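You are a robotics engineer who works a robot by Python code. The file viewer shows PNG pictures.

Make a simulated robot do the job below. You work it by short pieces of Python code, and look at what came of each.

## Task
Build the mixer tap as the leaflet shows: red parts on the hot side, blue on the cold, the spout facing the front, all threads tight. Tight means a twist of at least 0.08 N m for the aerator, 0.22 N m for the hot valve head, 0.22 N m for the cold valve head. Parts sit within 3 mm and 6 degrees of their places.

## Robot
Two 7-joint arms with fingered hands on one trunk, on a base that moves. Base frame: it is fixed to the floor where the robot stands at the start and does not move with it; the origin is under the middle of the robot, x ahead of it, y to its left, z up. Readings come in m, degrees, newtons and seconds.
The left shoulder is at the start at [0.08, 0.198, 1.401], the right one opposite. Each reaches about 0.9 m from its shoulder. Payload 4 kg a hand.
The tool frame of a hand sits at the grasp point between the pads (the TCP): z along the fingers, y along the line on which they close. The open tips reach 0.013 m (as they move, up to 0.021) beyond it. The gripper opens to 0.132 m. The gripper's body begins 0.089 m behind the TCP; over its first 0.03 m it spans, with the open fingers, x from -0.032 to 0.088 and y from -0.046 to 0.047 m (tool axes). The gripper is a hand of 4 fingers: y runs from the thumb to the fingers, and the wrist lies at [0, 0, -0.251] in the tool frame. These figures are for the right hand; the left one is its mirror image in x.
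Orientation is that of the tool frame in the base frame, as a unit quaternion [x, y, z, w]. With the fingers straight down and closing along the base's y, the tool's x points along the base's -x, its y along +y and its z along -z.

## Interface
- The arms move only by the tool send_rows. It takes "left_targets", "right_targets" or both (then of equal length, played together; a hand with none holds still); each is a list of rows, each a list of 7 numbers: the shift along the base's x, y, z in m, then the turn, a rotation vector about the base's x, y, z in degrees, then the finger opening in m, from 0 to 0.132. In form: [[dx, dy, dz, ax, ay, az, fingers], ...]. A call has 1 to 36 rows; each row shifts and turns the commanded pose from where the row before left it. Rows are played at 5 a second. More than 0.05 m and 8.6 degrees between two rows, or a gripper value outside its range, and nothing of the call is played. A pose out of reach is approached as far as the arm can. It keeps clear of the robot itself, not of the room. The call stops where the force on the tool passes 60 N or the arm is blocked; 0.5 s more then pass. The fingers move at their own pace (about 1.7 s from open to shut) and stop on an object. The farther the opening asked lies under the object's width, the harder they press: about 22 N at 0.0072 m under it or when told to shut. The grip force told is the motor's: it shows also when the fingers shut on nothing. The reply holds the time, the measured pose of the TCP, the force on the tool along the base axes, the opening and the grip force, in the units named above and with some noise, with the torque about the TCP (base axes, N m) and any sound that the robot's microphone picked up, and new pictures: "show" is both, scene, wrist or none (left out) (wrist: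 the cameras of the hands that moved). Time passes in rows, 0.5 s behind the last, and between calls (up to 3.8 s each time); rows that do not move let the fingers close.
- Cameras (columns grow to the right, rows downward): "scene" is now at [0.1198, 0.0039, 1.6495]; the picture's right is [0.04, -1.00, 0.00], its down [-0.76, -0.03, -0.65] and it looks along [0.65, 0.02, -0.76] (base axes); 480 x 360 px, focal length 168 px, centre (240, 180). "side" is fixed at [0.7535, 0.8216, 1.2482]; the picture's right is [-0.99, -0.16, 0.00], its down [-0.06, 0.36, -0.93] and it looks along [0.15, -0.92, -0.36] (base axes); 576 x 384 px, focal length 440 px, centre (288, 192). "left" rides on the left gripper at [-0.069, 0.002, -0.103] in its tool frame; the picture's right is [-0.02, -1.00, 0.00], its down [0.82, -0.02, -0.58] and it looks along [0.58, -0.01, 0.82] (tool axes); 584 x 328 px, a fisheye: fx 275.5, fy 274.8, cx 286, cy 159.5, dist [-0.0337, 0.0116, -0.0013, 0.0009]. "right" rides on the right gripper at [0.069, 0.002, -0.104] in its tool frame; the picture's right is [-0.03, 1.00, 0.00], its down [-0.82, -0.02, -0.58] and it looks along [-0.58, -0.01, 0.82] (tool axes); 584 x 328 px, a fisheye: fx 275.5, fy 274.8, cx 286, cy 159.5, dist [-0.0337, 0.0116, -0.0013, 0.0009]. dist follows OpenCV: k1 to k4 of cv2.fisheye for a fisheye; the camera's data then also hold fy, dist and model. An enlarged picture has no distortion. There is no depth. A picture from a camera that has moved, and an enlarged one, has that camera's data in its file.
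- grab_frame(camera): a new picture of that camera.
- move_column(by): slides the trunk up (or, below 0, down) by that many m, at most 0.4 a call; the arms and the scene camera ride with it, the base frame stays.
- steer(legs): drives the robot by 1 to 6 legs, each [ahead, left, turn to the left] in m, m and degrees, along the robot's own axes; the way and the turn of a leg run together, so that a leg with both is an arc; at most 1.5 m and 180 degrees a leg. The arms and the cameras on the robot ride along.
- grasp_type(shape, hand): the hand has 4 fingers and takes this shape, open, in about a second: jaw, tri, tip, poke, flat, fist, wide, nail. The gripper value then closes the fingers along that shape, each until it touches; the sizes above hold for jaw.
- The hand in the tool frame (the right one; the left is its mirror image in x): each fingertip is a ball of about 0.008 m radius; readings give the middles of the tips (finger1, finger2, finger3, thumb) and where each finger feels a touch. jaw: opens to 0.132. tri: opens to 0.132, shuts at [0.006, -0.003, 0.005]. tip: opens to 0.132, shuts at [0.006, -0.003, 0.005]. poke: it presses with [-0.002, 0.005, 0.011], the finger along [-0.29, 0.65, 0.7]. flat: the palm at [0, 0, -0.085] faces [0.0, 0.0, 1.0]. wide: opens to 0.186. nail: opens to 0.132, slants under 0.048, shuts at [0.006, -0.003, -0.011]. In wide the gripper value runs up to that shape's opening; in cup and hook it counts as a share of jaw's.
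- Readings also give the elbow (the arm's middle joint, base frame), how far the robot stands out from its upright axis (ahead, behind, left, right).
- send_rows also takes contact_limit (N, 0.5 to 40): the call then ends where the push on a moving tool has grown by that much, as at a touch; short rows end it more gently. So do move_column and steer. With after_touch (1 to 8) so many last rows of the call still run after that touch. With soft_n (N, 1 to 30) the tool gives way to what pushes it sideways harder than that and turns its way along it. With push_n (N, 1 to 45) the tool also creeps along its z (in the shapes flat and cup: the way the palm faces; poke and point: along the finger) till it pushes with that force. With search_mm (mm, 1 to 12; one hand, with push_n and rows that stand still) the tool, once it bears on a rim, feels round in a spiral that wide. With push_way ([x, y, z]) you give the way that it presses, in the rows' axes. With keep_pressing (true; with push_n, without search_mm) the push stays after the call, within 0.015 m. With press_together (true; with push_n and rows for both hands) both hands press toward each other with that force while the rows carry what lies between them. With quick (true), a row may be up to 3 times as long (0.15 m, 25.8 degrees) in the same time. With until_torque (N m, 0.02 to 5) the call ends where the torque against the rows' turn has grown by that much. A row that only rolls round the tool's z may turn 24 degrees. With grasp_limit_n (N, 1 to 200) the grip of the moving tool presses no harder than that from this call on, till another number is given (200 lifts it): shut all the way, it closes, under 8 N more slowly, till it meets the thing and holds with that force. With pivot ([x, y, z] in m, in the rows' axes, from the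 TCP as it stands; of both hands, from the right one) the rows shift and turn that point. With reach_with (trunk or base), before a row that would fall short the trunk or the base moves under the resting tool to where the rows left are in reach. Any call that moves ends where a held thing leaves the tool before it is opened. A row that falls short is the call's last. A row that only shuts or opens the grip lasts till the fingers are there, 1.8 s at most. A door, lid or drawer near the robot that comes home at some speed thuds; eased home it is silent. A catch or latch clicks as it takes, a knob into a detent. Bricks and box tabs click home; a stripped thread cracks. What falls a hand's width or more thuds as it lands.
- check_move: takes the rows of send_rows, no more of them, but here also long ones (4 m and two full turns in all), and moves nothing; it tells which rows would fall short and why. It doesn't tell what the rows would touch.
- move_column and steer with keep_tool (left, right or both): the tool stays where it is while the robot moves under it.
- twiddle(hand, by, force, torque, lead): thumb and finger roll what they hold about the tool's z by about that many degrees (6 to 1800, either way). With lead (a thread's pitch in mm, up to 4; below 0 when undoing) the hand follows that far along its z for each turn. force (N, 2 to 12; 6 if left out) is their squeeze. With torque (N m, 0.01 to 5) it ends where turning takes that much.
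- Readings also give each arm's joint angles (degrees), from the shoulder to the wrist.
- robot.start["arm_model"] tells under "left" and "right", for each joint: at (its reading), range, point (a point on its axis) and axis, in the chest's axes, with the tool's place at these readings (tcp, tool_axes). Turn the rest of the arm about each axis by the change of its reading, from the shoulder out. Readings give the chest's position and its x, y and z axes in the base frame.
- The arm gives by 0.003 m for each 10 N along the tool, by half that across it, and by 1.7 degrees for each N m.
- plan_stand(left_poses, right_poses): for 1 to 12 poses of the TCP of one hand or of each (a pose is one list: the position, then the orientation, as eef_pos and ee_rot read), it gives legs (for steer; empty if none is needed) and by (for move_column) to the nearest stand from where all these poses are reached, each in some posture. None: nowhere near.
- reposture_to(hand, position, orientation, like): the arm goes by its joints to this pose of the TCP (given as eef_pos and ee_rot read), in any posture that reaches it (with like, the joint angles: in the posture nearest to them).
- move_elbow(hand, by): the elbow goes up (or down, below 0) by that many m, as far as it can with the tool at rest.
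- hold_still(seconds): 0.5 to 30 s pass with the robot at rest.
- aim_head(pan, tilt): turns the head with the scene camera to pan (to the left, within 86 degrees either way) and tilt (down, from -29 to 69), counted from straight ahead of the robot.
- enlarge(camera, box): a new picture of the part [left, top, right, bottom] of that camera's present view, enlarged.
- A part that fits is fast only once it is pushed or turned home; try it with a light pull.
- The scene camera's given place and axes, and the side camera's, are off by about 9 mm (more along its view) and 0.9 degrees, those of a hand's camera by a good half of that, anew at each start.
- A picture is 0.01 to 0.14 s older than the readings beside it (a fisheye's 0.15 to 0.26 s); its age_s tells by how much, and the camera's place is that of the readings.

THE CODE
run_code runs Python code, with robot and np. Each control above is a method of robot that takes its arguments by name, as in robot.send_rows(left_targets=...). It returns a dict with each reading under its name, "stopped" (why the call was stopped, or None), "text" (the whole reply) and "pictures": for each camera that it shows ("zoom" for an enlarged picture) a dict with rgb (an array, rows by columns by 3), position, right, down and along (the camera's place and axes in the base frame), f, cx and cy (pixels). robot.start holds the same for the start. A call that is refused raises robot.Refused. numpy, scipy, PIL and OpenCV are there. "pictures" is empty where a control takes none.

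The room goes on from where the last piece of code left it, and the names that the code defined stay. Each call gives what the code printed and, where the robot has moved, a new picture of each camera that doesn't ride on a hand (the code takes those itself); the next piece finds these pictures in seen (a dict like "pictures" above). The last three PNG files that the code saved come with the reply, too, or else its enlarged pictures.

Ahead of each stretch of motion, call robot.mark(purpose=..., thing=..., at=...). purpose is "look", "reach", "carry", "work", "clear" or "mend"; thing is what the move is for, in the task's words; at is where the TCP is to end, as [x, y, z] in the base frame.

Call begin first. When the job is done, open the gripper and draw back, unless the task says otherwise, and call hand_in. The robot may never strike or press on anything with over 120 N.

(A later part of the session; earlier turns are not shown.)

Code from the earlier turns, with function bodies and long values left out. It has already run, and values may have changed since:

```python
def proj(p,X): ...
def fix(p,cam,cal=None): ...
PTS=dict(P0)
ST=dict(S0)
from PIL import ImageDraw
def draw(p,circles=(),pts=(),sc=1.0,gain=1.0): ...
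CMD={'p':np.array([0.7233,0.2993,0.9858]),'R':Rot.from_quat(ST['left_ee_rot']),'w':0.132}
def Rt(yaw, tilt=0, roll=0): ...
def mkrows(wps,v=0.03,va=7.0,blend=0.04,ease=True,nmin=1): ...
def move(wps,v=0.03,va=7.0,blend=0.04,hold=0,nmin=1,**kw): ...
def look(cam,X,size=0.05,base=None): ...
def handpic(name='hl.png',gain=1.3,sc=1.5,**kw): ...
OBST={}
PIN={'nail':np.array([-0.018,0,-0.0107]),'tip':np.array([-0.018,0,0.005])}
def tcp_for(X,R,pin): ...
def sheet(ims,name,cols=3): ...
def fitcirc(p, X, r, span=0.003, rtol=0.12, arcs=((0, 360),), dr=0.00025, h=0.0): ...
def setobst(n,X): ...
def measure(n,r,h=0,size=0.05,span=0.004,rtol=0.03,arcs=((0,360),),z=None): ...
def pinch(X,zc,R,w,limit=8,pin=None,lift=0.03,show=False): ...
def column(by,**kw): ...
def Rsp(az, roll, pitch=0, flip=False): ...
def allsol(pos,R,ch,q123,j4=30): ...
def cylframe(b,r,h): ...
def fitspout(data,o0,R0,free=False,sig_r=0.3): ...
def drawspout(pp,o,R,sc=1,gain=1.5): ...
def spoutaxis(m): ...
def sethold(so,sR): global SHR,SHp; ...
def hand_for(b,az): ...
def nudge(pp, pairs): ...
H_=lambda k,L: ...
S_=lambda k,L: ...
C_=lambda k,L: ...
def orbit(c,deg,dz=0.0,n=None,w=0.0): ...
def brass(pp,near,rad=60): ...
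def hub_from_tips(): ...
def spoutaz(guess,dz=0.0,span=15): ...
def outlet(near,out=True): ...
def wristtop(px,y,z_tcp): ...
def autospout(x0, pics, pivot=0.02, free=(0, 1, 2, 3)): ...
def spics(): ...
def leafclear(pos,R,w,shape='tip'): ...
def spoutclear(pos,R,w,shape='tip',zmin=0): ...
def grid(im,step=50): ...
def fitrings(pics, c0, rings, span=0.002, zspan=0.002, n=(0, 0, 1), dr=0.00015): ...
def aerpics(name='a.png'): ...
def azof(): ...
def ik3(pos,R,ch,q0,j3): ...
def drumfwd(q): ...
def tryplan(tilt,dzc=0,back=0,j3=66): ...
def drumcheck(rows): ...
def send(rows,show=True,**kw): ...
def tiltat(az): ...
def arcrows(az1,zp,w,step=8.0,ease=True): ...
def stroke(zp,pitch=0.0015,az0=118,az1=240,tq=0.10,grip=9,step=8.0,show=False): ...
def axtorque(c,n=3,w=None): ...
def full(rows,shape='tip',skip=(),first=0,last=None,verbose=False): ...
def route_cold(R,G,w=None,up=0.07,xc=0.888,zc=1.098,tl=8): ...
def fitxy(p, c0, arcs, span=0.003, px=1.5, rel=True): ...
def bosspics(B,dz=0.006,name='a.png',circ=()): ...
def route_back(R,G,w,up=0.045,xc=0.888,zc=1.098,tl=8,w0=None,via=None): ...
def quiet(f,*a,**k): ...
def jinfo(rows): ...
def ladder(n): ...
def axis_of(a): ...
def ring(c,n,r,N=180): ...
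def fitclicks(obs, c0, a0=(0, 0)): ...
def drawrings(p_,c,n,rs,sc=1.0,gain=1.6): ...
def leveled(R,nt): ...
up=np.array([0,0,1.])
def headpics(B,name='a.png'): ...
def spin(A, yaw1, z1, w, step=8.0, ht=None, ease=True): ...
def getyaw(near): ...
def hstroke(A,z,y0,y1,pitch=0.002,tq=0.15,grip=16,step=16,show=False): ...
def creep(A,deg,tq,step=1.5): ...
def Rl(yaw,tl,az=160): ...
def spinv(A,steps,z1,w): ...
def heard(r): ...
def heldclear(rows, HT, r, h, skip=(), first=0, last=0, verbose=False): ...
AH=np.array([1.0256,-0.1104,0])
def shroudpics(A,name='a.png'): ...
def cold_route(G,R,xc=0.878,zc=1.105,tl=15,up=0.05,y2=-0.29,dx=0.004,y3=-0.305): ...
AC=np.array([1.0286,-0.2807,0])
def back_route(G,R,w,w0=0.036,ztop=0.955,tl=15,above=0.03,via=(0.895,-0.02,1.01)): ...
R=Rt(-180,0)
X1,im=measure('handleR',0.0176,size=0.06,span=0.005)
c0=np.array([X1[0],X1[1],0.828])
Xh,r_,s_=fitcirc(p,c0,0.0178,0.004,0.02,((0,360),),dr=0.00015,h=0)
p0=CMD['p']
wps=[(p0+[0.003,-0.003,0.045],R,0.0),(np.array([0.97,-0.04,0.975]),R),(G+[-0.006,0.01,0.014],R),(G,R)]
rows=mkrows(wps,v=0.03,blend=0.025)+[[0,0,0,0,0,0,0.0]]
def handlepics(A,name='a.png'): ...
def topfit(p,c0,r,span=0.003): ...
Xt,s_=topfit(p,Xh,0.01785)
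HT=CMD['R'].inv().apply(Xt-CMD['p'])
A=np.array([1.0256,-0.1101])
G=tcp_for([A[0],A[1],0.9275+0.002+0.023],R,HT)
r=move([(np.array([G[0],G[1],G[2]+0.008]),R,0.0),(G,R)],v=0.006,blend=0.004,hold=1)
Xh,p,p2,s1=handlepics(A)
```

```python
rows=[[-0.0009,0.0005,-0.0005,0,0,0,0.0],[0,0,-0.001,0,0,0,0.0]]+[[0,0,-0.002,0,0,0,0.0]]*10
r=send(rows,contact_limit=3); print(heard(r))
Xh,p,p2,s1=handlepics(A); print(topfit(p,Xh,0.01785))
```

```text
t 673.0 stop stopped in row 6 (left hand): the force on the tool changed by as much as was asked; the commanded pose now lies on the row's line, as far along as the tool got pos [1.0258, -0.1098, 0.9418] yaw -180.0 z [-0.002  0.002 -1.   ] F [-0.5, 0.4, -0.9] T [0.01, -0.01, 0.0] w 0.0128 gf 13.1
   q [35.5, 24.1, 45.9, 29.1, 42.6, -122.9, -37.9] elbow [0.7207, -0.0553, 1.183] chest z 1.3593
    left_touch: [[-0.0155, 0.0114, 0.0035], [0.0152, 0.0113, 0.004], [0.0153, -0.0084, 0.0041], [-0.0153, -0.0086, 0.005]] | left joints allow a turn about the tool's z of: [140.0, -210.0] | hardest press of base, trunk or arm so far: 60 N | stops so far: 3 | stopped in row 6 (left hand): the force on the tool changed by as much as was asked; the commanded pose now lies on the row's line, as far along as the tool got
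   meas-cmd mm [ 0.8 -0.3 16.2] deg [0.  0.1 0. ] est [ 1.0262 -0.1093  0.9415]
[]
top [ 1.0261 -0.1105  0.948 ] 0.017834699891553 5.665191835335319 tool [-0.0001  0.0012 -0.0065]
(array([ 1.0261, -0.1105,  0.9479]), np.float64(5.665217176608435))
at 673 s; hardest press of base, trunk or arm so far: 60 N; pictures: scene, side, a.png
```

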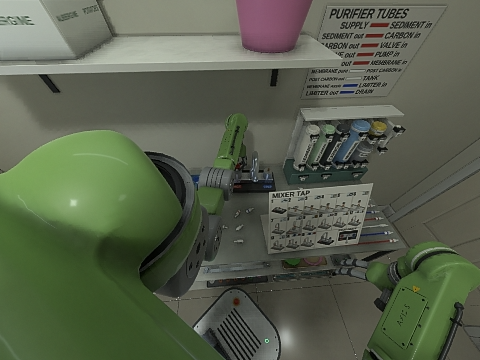

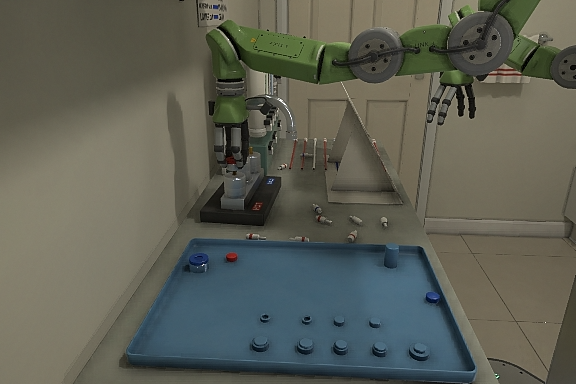

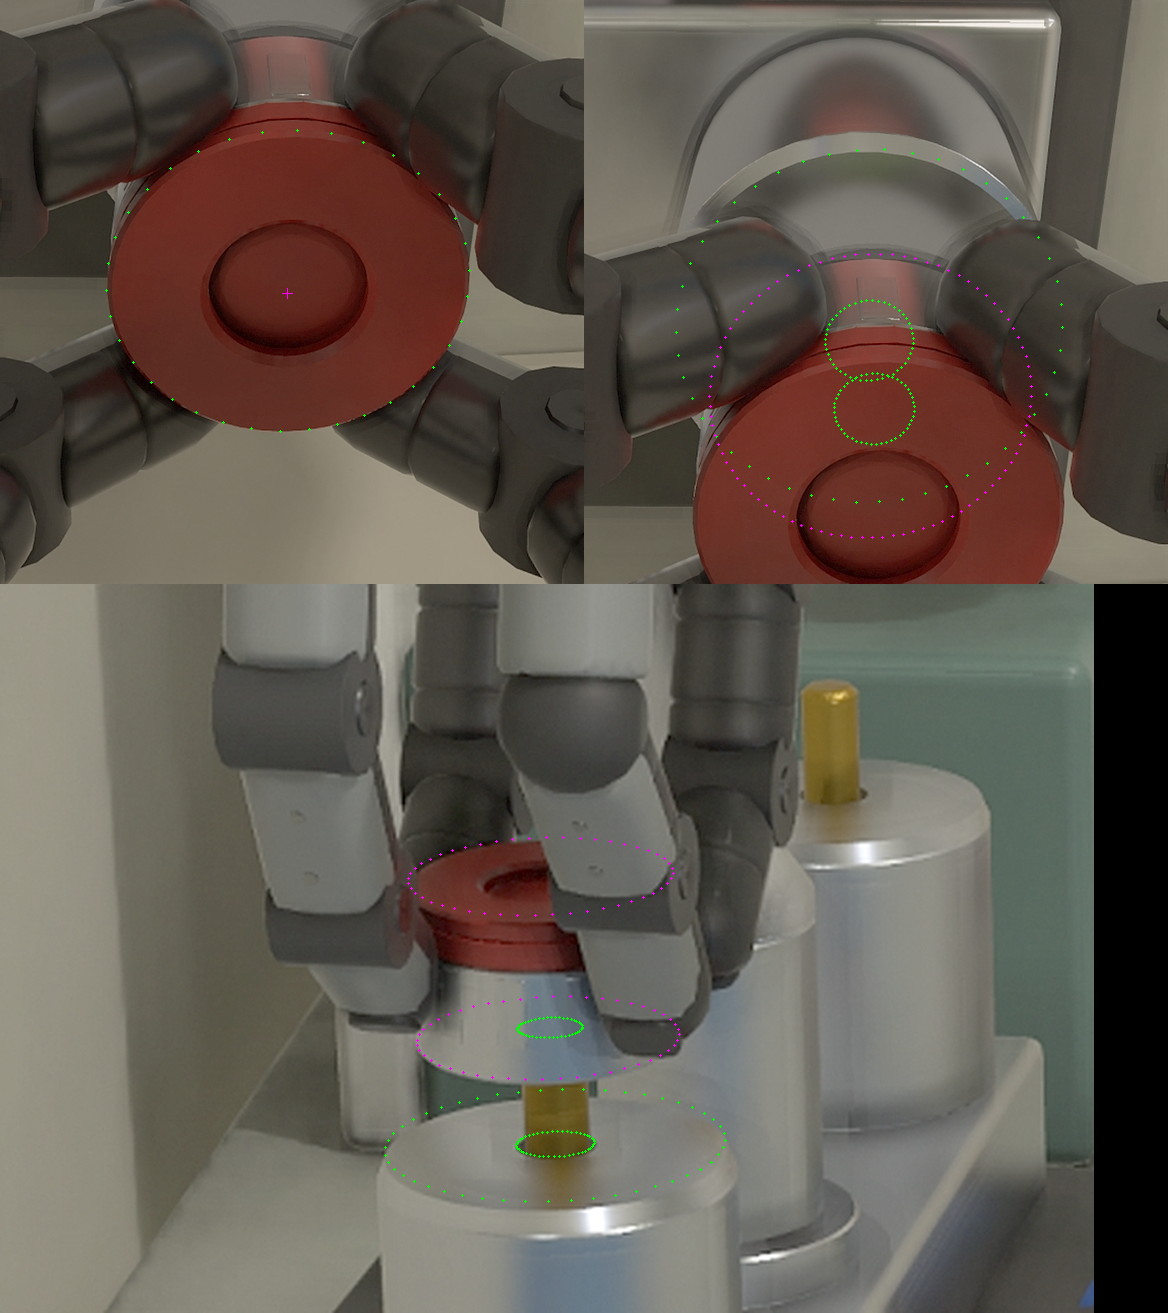

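```python
robot.mark(purpose='work',thing='red handle (press onto the hot stem)',at=[float(CMD['p'][0]),float(CMD['p'][1]),0.928])
rows=[[-0.0002,0,-0.001,0,0,0,0.0]]+[[0,0,-0.0012,0,0,0,0.0]]*12
r=send(rows,contact_limit=10); print(heard(r))
Xh,p,p2,s1=handlepics(A); print(topfit(p,Xh,0.01785))
```

```text
t 676.1 stop None pos [1.0258, -0.1089, 0.9278] yaw -180.0 z [ 0.     0.002 -1.   ] F [-0.6, 0.1, 1.9] T [0.01, -0.02, -0.01] w 0.013 gf 15.7
   q [35.4, 24.4, 43.8, 29.3, 41.1, -120.4, -39.3] elbow [0.7214, -0.0557, 1.1742] chest z 1.3594
    left_touch: [[-0.0146, 0.0114, 0.0046], [0.015, 0.0106, 0.0042], [0.0154, -0.0082, 0.0033], [-0.0146, -0.008, 0.0036]] | left joints allow a turn about the tool's z of: [140.0, -220.0] | hardest press of base, trunk or arm so far: 60 N | stops so far: 3
   meas-cmd mm [-0.1  0.5  1.8] deg [-0.  -0.1 -0. ] est [ 1.0259 -0.109   0.927 ]
[]
top [ 1.0261 -0.1103  0.9335] 0.017841786806479958 5.245092303206933 tool [ 0.0002  0.0013 -0.0065]
(array([ 1.0261, -0.1103,  0.9335]), np.float64(5.245183525808032))
at 676 s; hardest press of base, trunk or arm so far: 60 N; pictures: scene, side, a.png
```

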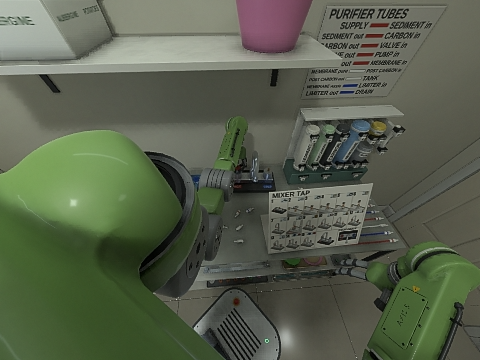

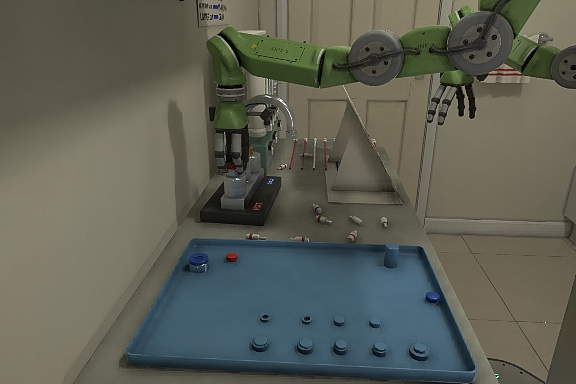

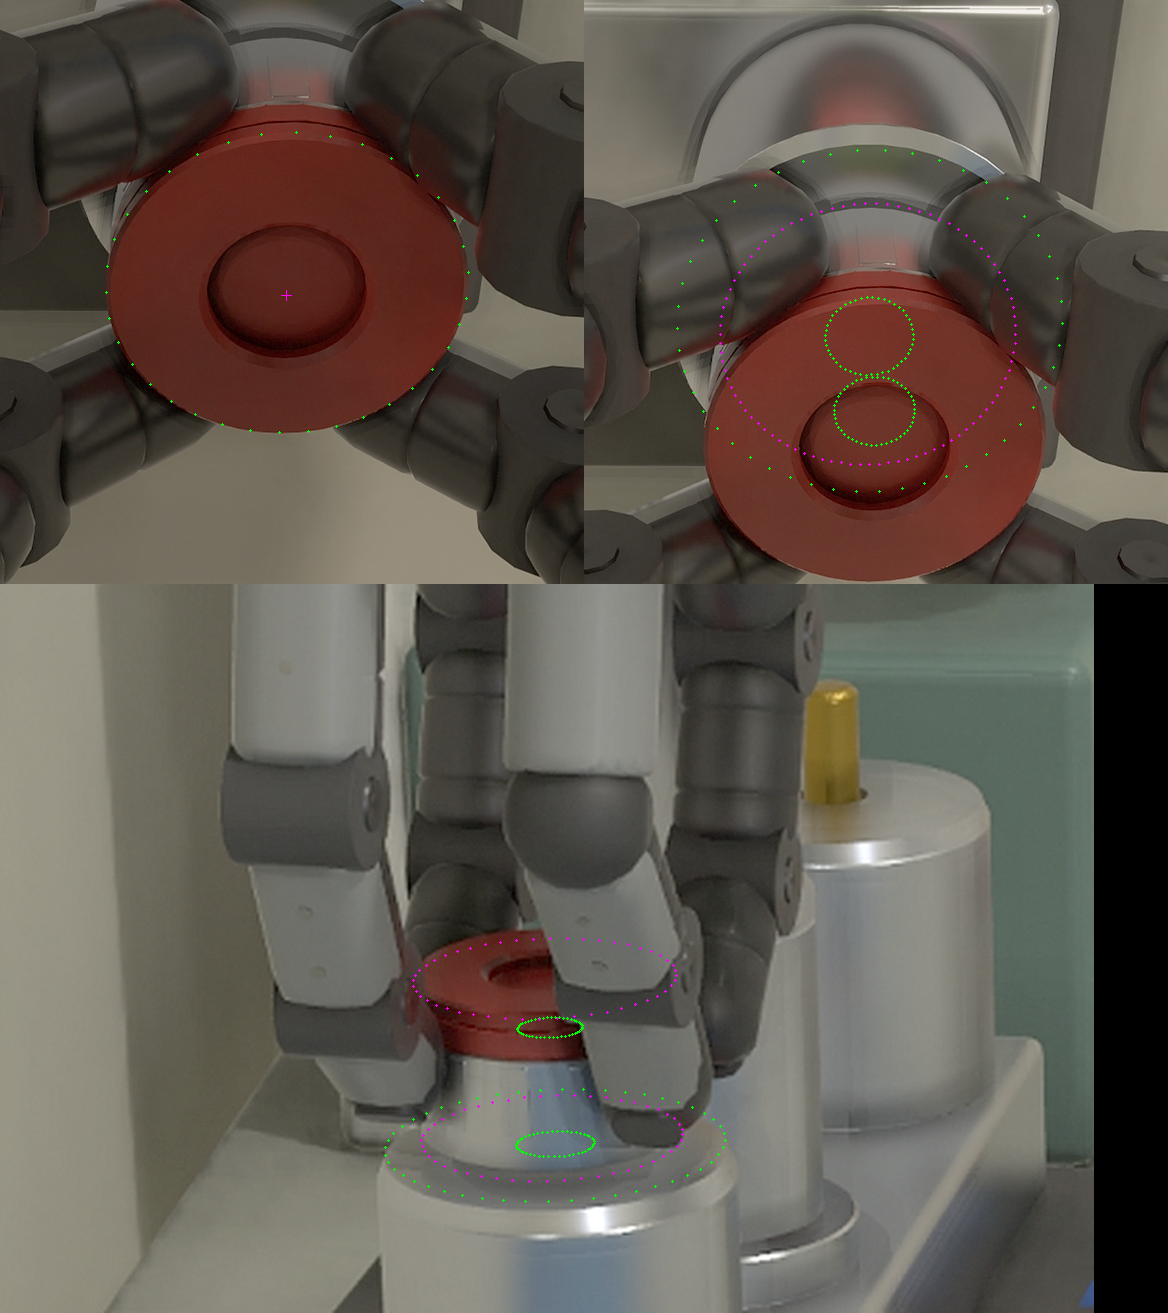

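```python
rows=[[0,0,-0.001,0,0,0,0.0]]*10
r=send(rows,contact_limit=15,grasp_limit_n=22); print(heard(r))
Xh,p,p2,s1=handlepics(A); print(topfit(p,Xh,0.01785))
```

```text
t 678.7 stop stopped in row 10 (left hand): the force on the tool changed by as much as was asked; the commanded pose now lies on the row's line, as far along as the tool got pos [1.0254, -0.1088, 0.9274] yaw 179.8 z [ 0.006  0.002 -1.   ] F [-2.6, 1.2, 3.3] T [0.0, 0.03, -0.03] w 0.0137 gf 22.1
   q [35.4, 24.1, 43.8, 29.5, 40.8, -120.0, -39.6] elbow [0.7207, -0.0562, 1.1763] chest z 1.3591
    left_touch: [[-0.0154, 0.0111, 0.0063], [0.0154, 0.0109, 0.0049], [0.0146, -0.0086, 0.0068], [-0.0155, -0.008, 0.0042]] | left joints allow a turn about the tool's z of: [140.0, -220.0] | heard: snap | hardest press of base, trunk or arm so far: 60 N | stops so far: 3 | stopped in row 10 (left hand): the force on the tool changed by as much as was asked; the commanded pose now lies on the row's line, as far along as the tool got
   meas-cmd mm [-0.2  0.1 10. ] deg [ 0.  -0.3 -0.2] est [ 1.0258 -0.1089  0.927 ]
['heard: snap']
top [ 1.0262 -0.1102  0.9335] 0.01795218736159389 5.655583795240467 tool [ 0.0005  0.0013 -0.0065]
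(array([ 1.0258, -0.1103,  0.9341]), np.float64(5.6556562605433225))
at 679 s; hardest press of base, trunk or arm so far: 60 N; pictures: scene, side, a.png
```

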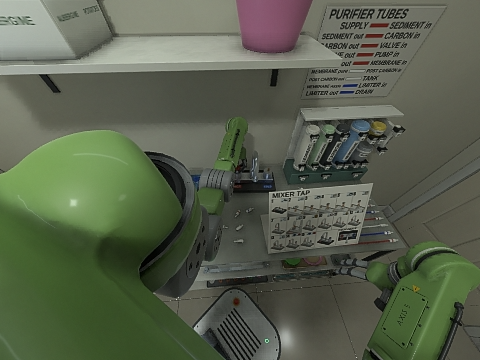

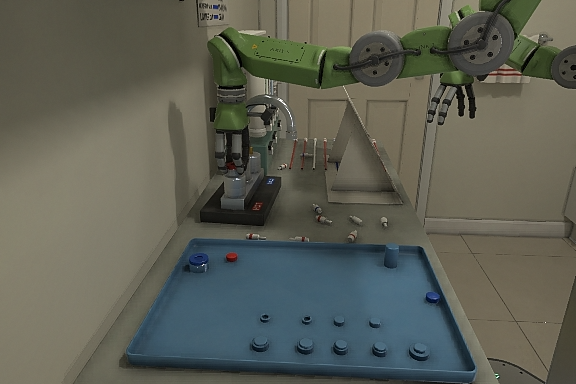

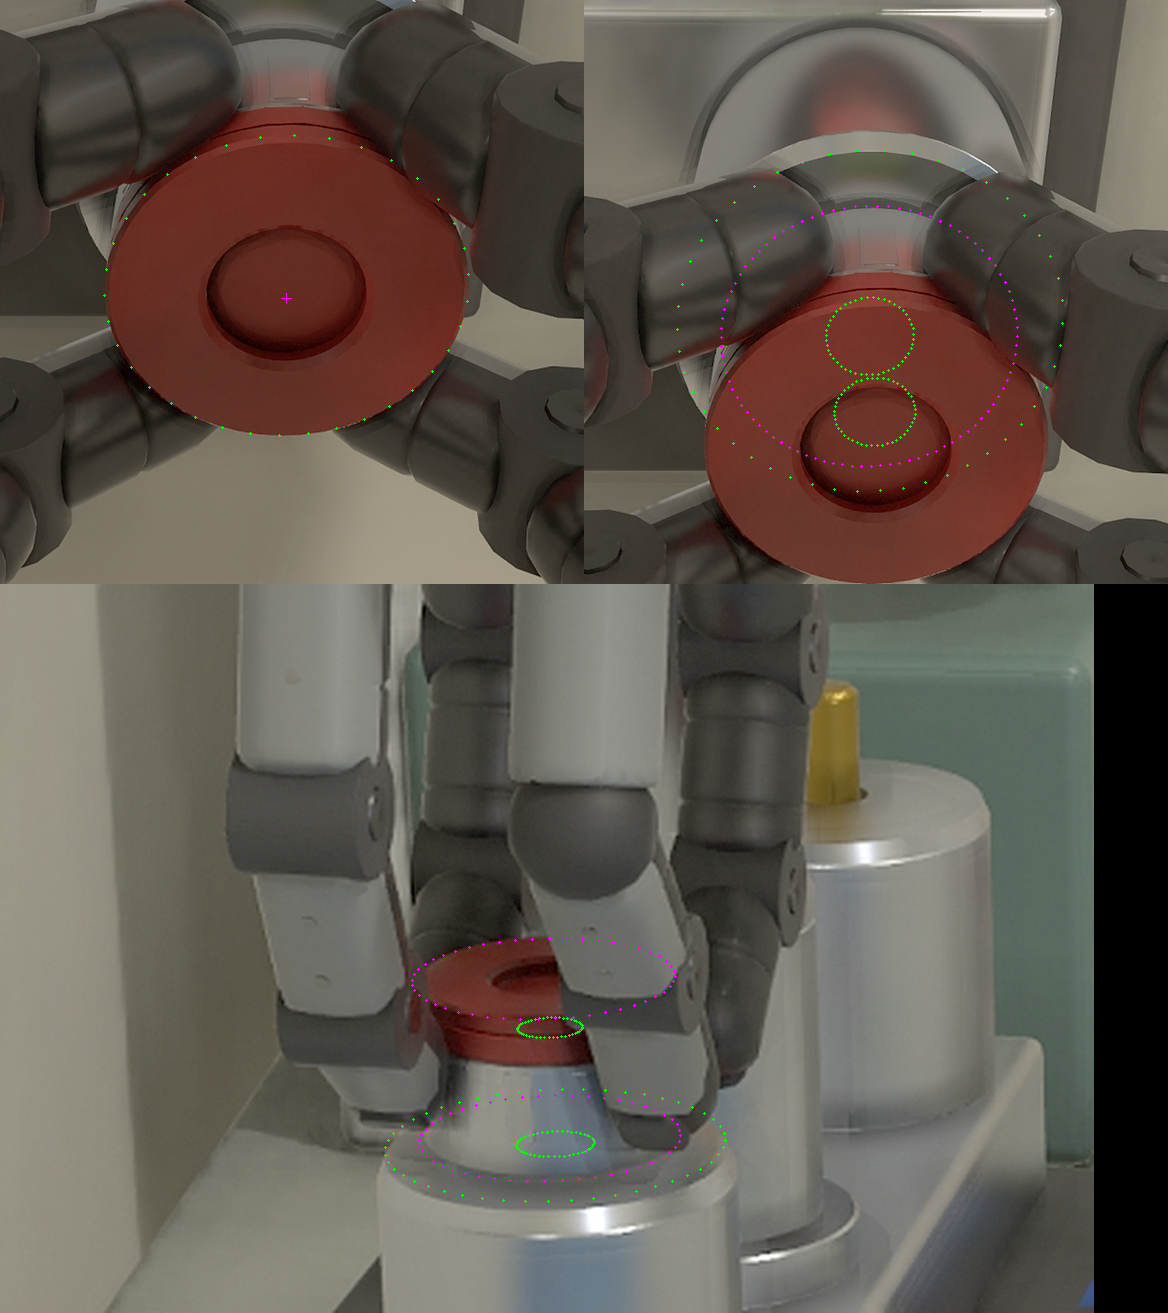

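```python
r=send([[0,0,0.001,0,0,0,0.0]]*5,contact_limit=9); print(heard(r))
c0=CMD['p']+CMD['R'].apply(HT); p=look('left',c0,0.055); print(topfit(p,c0,0.01785))
```

```text
t 680.2 stop None pos [1.0255, -0.1087, 0.9278] yaw 179.8 z [-0.008  0.002 -1.   ] F [-2.0, -0.6, -7.5] T [0.04, -0.08, 0.0] w 0.0127 gf 21.9
   q [35.4, 24.3, 44.2, 29.0, 41.3, -120.8, -39.1] elbow [0.7203, -0.0555, 1.1776] chest z 1.3583
    left_touch: [[-0.0151, 0.0115, 0.0056], [0.0152, 0.0115, 0.0051], [0.0147, -0.0082, 0.0085], [-0.0149, -0.0083, 0.0043]] | left joints allow a turn about the tool's z of: [140.0, -210.0] | hardest press of base, trunk or arm so far: 60 N | stops so far: 3
   meas-cmd mm [-0.2  0.4 -4.8] deg [0.1 0.7 0. ] est [ 1.0256 -0.1085  0.9272]
[]
(array([ 1.0257, -0.11  ,  0.9338]), np.float64(5.6387935239791425))
at 680 s; hardest press of base, trunk or arm so far: 60 N; pictures: scene, side, 1374_zoom.png
```

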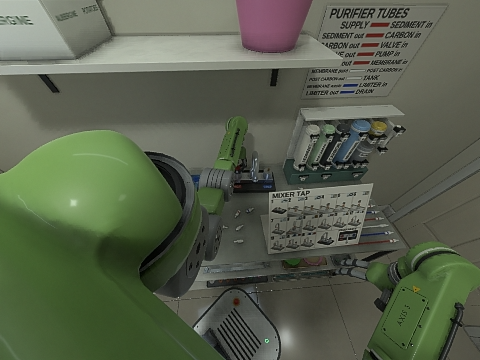

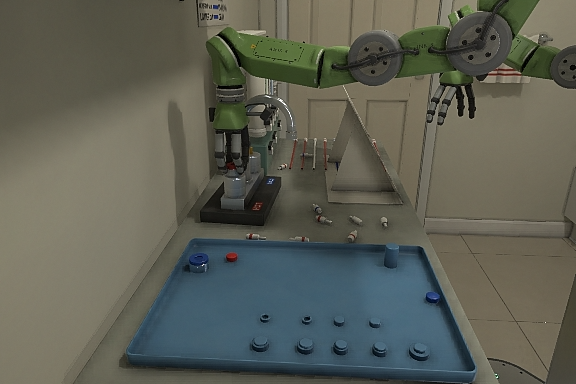

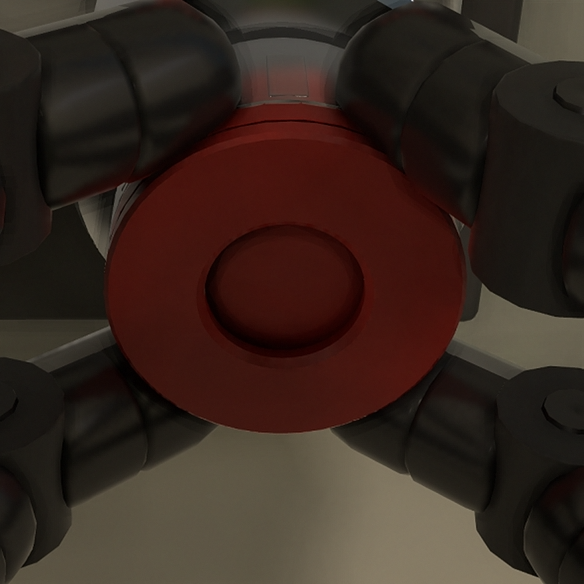

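```python
OBST['tap_hot']=[(AH[0],AH[1],0.0245,0.9097),(AH[0],AH[1],0.018,0.934)]
robot.mark(purpose='clear',thing='red handle',at=[float(AH[0]),float(AH[1]),0.965])
r=send([[0,0,0,0,0,0,0.036]],show=False); print(ST['left_force'],ST['left_gripper_width'],CMD['p'],ST['left_eef_pos'],heard(r))
X=PTS['handleB']; R=Rt(-180,0); G=tcp_for([X[0],X[1],0.8195],R,PIN['four']); p0=CMD['p']
wps=[(np.array([p0[0],p0[1],0.968]),R,0.036),(np.array([1.027,-0.03,0.965]),R,0.036),(G+[0,-0.015,0.055],R),(G+[0,0,0.028],R)]
rows=mkrows(wps,v=0.03,blend=0.015)+[[0,0,0,0,0,0,0.036]]; T=full(rows,skip=('body',)); jinfo(rows); print(np.round(T[:,0]))
assert T[:,0].min()>3
robot.mark(purpose='reach',thing='blue handle',at=[float(x) for x in G])
r=send(rows); getyaw(-180); print(heard(r))
X1,im=measure('handleB',0.01785,size=0.06,span=0.005)
s1=look('side',np.array([1.027,-0.11,0.91]),0.10)
sheet([im,draw(s1,[],[],1.3,1.5),handpic(None)],'a.png',2)
```

```text
[0.4, -0.1, -1.1] 0.0374 [ 1.0256 -0.1086  0.9273] [1.0255, -0.1089, 0.9279] []
rows 14 | hand: obst 4 (tap_hot,0) spout 19 leaf 202 | arm: spout 90 leaf 146 shelf 147 | trunk: back 150 drum 181 elbow 334 | reach 615 | q [  60   35   23   28   33 -104  -73]
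   jmin [  35   21   23   28   33 -128  -73] jmax [  60   35   51   32   46 -104  -36]
[ 4. 16. 20. 22. 36. 51. 66. 82. 73. 55. 40. 23. 16. 16.]
t 685.5 stop None pos [1.0314, 0.1308, 0.8586] yaw 179.8 z [ 0.004 -0.004 -1.   ] F [-0.8, 0.1, -0.6] T [0.03, 0.0, -0.03] w 0.0367 gf 0.1
   q [60.4, 35.1, 24.0, 27.2, 32.9, -104.0, -72.9] elbow [0.7363, 0.052, 1.1647] chest z 1.3597
    left joints allow a turn about the tool's z of: [100.0, -250.0] | hardest press of base, trunk or arm so far: 60 N | stops so far: 3
   meas-cmd mm [-0.7 -0.2  5.6] deg [-0.2 -0.2 -0.1] est [1.031  0.1306 0.8581]
[]
handleB [1.0304 0.1322 0.8278] [-1.2  1.4  0. ] r 0.0177 s 4.7
at 686 s; hardest press of base, trunk or arm so far: 60 N; pictures: scene, side, a.png
```

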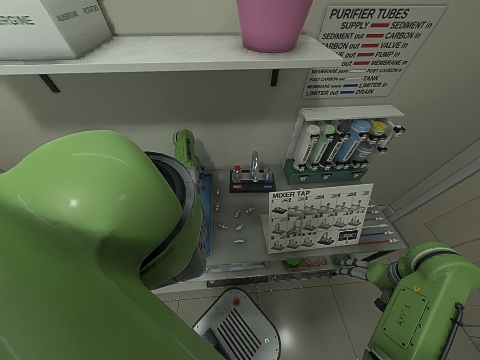

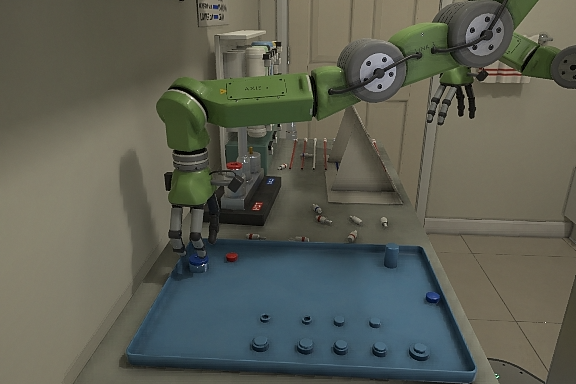

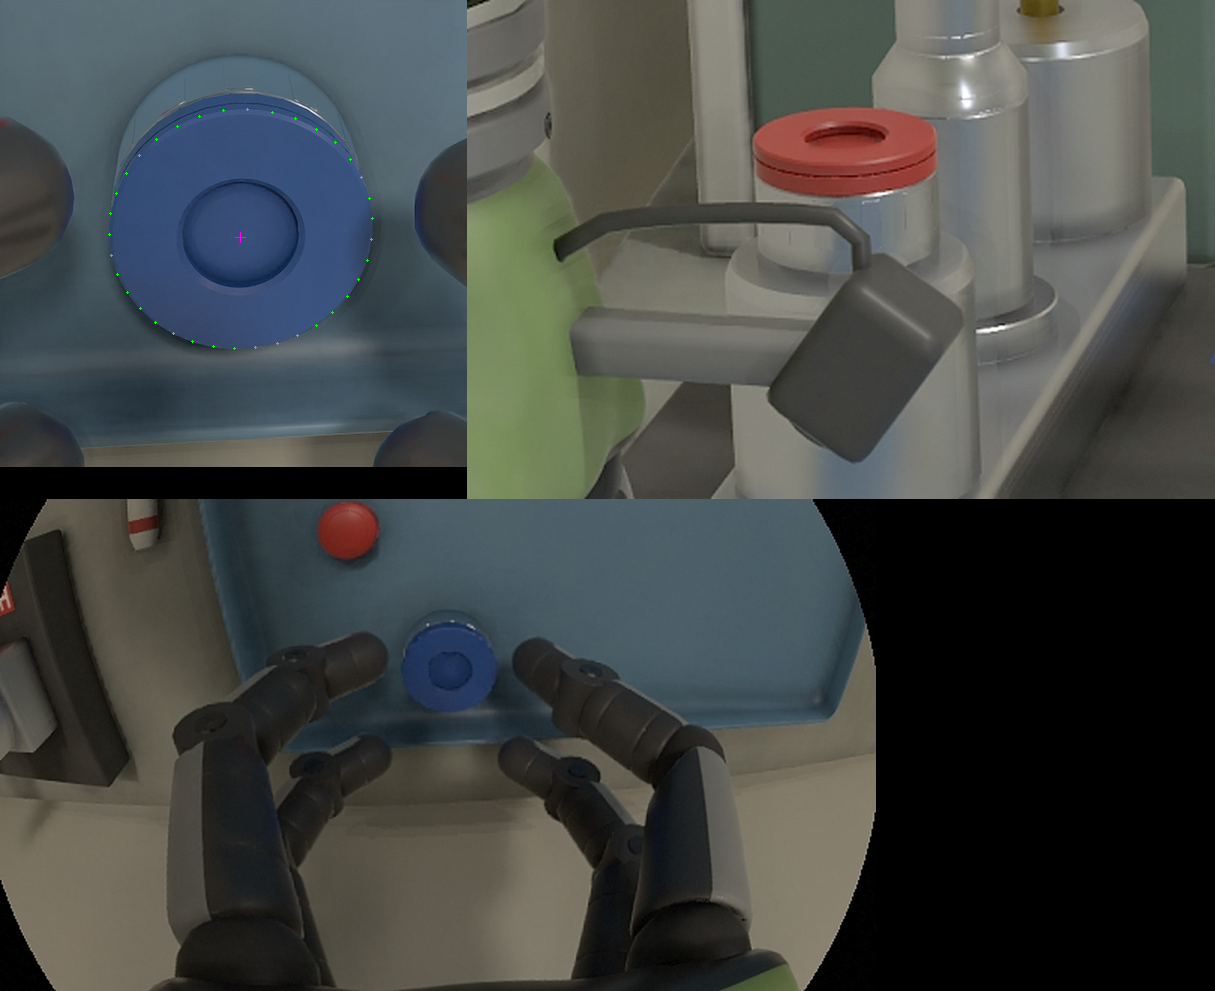

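```python
setobst('handleB',X1)
ok=pinch(X1,0.8195,R,0.036,limit=18,pin=PIN['four'])
c0=np.array([X1[0],X1[1],0.828])
p=look('left',c0,0.055); Xh,s_=topfit(p,c0,0.01785,0.004); HT=CMD['R'].inv().apply(Xh-CMD['p']); print(Xh,s_,HT)
sheet([draw(p,[(Xh,0.01785)],[Xh],1,1.5)],'a.png',2)
G=tcp_for([AC[0],AC[1],0.9275+0.018+0.023],R,HT); p0=CMD['p']
def cold_route2(G,R,xc=0.888,zc=1.11,tl=18,up=0.045,y2=-0.277,dx=0.012,y3=-0.302,via=(0.92,-0.01,1.01)):
    p0=CMD['p']
    return [(p0+[-0.002,-0.001,up],CMD['R'],0.0),(np.array(via),Rt(-182,9)),(np.array([xc+0.008,-0.125,zc]),Rt(-180,tl)),(np.array([xc,-0.2,zc+0.004]),Rt(-180,tl)),(np.array([xc+dx,y2,zc]),Rt(-178,tl)),(np.array([0.985,y3,1.04]),Rt(-178,9)),(G+[-0.004,-0.003,0.018],R),(G,R)]
rows=mkrows(cold_route2(G,R),v=0.033,blend=0.03)+[[0,0,0,0,0,0,0.0]]; T=full([r_[:6]+[0.02] for r_ in rows],skip=('handleB',)); jinfo(rows); heldclear(rows,HT,0.018,0.023,skip=('handleB',))
```

```text
t 689.7 stop None pos [1.0315, 0.132, 0.8216] yaw 179.8 z [ 0.006 -0.002 -1.   ] F [-0.5, -0.2, 0.6] T [-0.02, -0.04, 0.0] w 0.0135 gf 12.5
   q [60.5, 40.7, 14.7, 24.1, 28.8, -94.8, -77.1] elbow [0.7418, 0.0533, 1.1656] chest z 1.3597
    left_mean force: [-0.14, 0.03, 0.17] | left_touch: [[-0.0146, 0.0121, 0.0035], [0.0141, 0.0097, 0.004], [0.0132, -0.0092, 0.004], [-0.0152, -0.009, 0.0036]] | left joints allow a turn about the tool's z of: [90.0, -250.0] | hardest press of base, trunk or arm so far: 60 N | stops so far: 3
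   meas-cmd mm [ 0.1  0.3 -1.8] deg [-0.  -0.1 -0.1] est [1.0316 0.1319 0.8229]
[[-0.018, 0.0159, 0.005], [0.0179, 0.0131, 0.0036], [0.017, -0.0108, 0.0037], [-0.0188, -0.0118, 0.005]]
[1.0296 0.1311 0.8312] 5.241094940557036 [-0.002   0.0008 -0.0083]
rows 27 | hand: obst 18 (wall,0) spout 20 leaf 98 | arm: spout 88 leaf 100 shelf 46 | trunk: back 35 drum 40 elbow 184 | reach 623 | q [  19   42   31   24   40 -119  -24]
   jmin [   7  -29   19   24   30 -152  -75] jmax [ 60  42  95  65  55 -99   2]
held: [('tap_cold', 18, 25), ('wall', 26, 0), ('capR', 33, 0), ('spout', 39, 16), ('body', 84, 25)]
at 690 s; hardest press of base, trunk or arm so far: 60 N; pictures: scene, side, a.png
```

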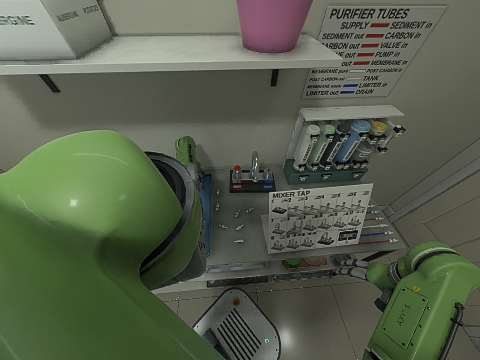

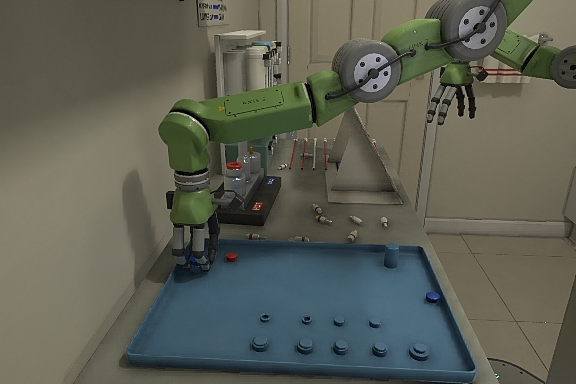

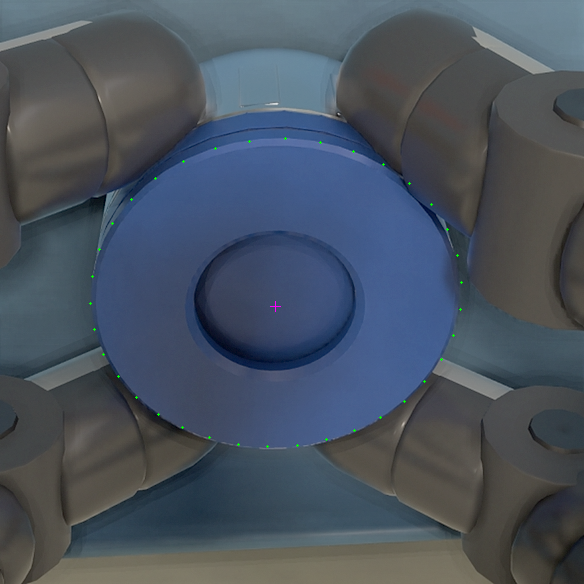

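```python
HT=np.array([-0.0005,0.001,-0.0068]); G=tcp_for([AC[0]-0.0003,AC[1],0.9275+0.018+0.023],R,HT)
rows=mkrows(cold_route2(G,R),v=0.033,blend=0.03)+[[0,0,0,0,0,0,0.0]]
robot.mark(purpose='carry',thing='blue handle (cold side)',at=[float(AC[0]),float(AC[1]),0.93])
r=send(rows); getyaw(-180); print(heard(r)); OB_hB=OBST.pop('handleB')
Xh,p,p2,s1=handlepics(AC); print(topfit(p,Xh,0.01785))
```

```text
t 695.6 stop None pos [1.0283, -0.2806, 0.9598] yaw -179.9 z [-0.002  0.006 -1.   ] F [0.3, 0.2, -1.1] T [-0.01, 0.0, -0.01] w 0.0128 gf 12.3
   q [19.0, 47.3, 24.8, 22.5, 38.7, -116.3, -25.0] elbow [0.749, -0.1455, 1.2265] chest z 1.3579
    left_touch: [[-0.0161, 0.0116, 0.0039], [0.0147, 0.0083, 0.0032], [0.0134, -0.0082, 0.0044], [-0.0158, -0.0088, 0.0038]] | left joints allow a turn about the tool's z of: [150.0, -200.0] | hardest press of base, trunk or arm so far: 60 N | stops so far: 3
   meas-cmd mm [-0.6 -1.1 -1.9] deg [0.3 0.2 0.2] est [ 1.0283 -0.2805  0.9603]
[]
top [ 1.0277 -0.2808  0.9671] 0.017992533614209508 5.3503651762794835 tool [-0.0007  0.0002 -0.0068]
(array([ 1.0271, -0.2809,  0.9679]), np.float64(5.35028654096239))
at 696 s; hardest press of base, trunk or arm so far: 60 N; pictures: scene, side, a.png
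```

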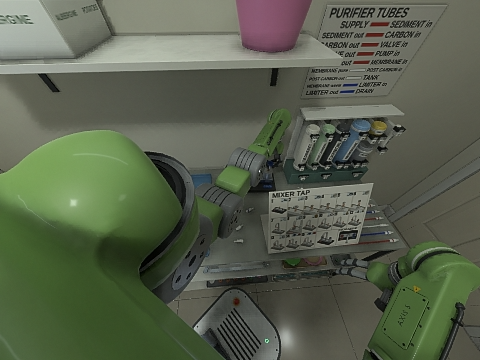

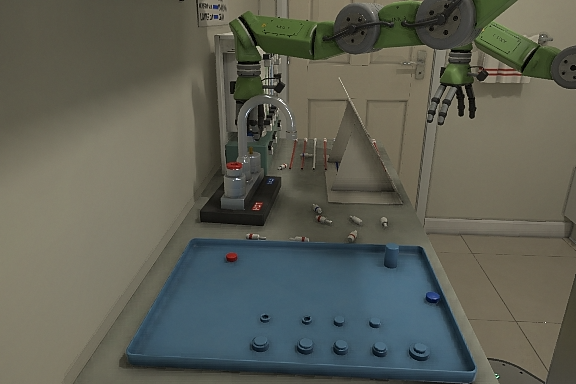

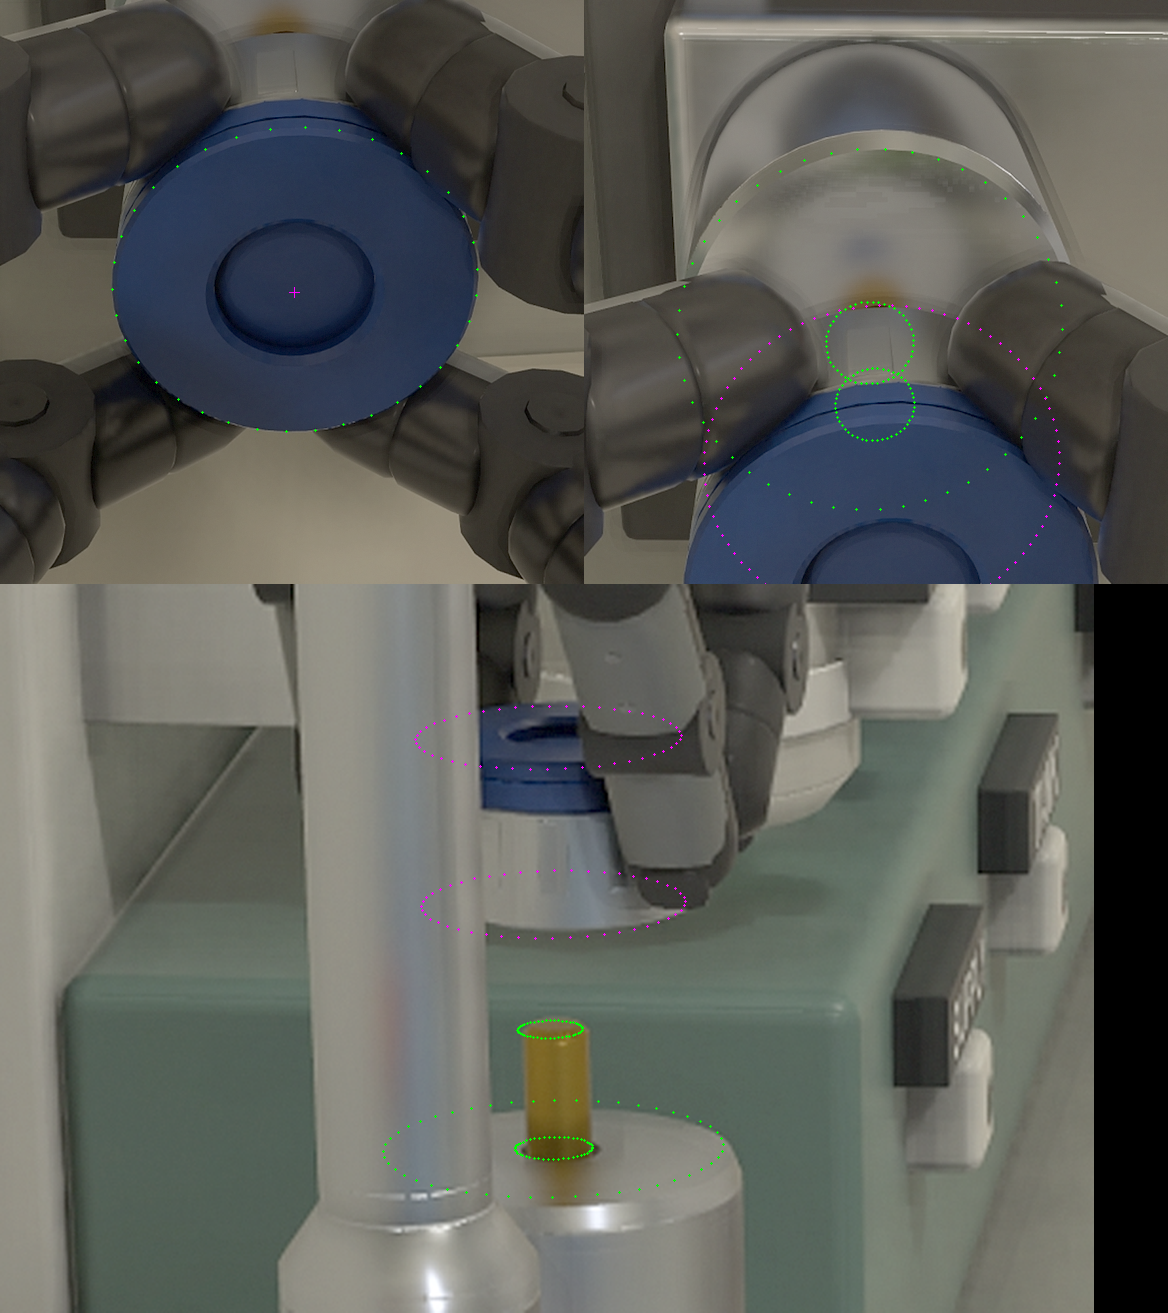

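```python
HT=np.array([-0.0009,0.0002,-0.0072]); A=np.array([1.0281,-0.2803])
G=tcp_for([A[0],A[1],0.9275+0.0015+0.023],R,HT)
r=move([(np.array([G[0],G[1],G[2]+0.007]),R,0.0),(G,R)],v=0.006,blend=0.004,hold=1)
Xh,p,p2,s1=handlepics(A); print(topfit(p,Xh,0.01785))
```

```text
t 697.3 stop None pos [1.0301, -0.2806, 0.9459] yaw -179.9 z [-0.004  0.006 -1.   ] F [-0.6, 0.1, -1.1] T [-0.02, 0.02, -0.04] w 0.0128 gf 12.7
   q [19.2, 48.9, 21.1, 22.2, 36.9, -112.9, -27.0] elbow [0.7502, -0.1486, 1.223] chest z 1.3578
    left_touch: [[-0.0161, 0.0109, 0.0038], [0.0154, 0.0072, 0.0042], [0.0143, -0.0083, 0.0052], [-0.016, -0.0089, 0.0038]] | left joints allow a turn about the tool's z of: [150.0, -200.0] | hardest press of base, trunk or arm so far: 60 N | stops so far: 3
   meas-cmd mm [ 1.3 -1.   0.7] deg [0.4 0.2 0.2] est [ 1.0296 -0.2805  0.9451]
top [ 1.0285 -0.281   0.9523] 0.01789257546456047 5.266602359841211 tool [-0.0011  0.0004 -0.0072]
(array([ 1.0283, -0.281 ,  0.9526]), np.float64(5.267115513762))
at 697 s; hardest press of base, trunk or arm so far: 60 N; pictures: scene, side, a.png
```

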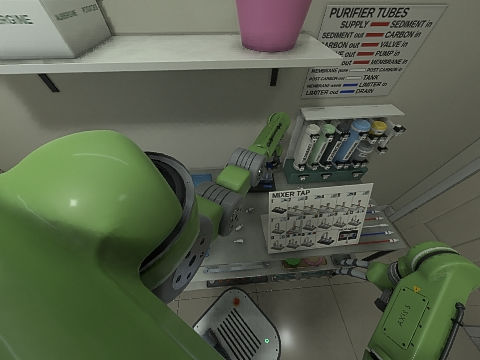

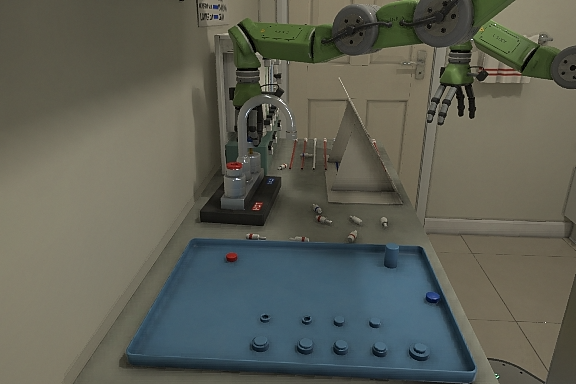

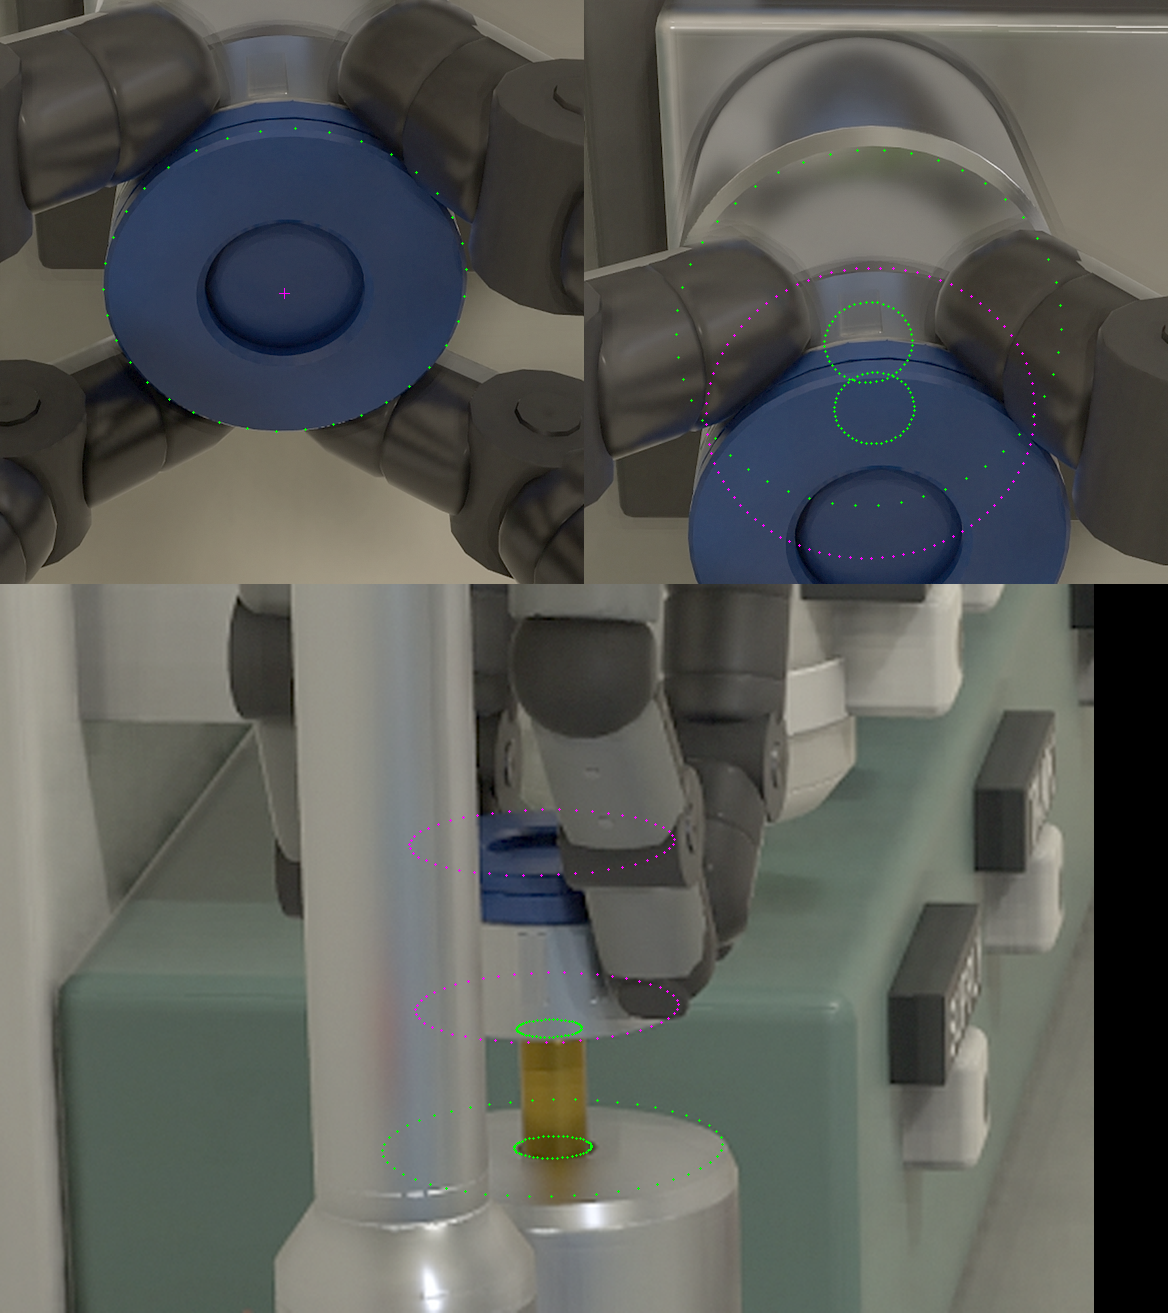

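```python
robot.mark(purpose='work',thing='blue handle (press onto the cold stem)',at=[float(CMD['p'][0]),float(CMD['p'][1]),0.927])
rows=[[-0.0005,0.0006,-0.0005,0,0,0,0.0],[0,0,-0.001,0,0,0,0.0]]+[[0,0,-0.0015,0,0,0,0.0]]*12
r=send(rows,contact_limit=9); print(heard(r))
Xh,p,p2,s1=handlepics(A); print(topfit(p,Xh,0.01785))
```

```text
t 700.6 stop None pos [1.0288, -0.2784, 0.927] yaw -179.9 z [-0.002  0.004 -1.   ] F [0.3, -1.8, 2.8] T [-0.05, -0.1, 0.01] w 0.013 gf 18.1
   q [19.3, 49.8, 17.8, 22.1, 35.0, -109.1, -29.0] elbow [0.7542, -0.1463, 1.217] chest z 1.3579
    left_touch: [[-0.0159, 0.011, 0.0044], [0.0152, 0.0094, 0.0065], [0.0137, -0.0091, 0.0059], [-0.0163, -0.0101, 0.0044]] | left joints allow a turn about the tool's z of: [140.0, -200.0] | heard: snap | hardest press of base, trunk or arm so far: 60 N | stops so far: 3
   meas-cmd mm [0.1 1.1 0.9] deg [ 0.  -0.1  0.1] est [ 1.0291 -0.2796  0.9259]
['heard: snap']
top [ 1.0283 -0.2799  0.9331] 0.017883060973672968 5.134011039340292 tool [-0.0008  0.0003 -0.0072]
(array([ 1.0282, -0.2799,  0.9333]), np.float64(5.133974682749592))
at 701 s; hardest press of base, trunk or arm so far: 60 N; pictures: scene, side, a.png
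```

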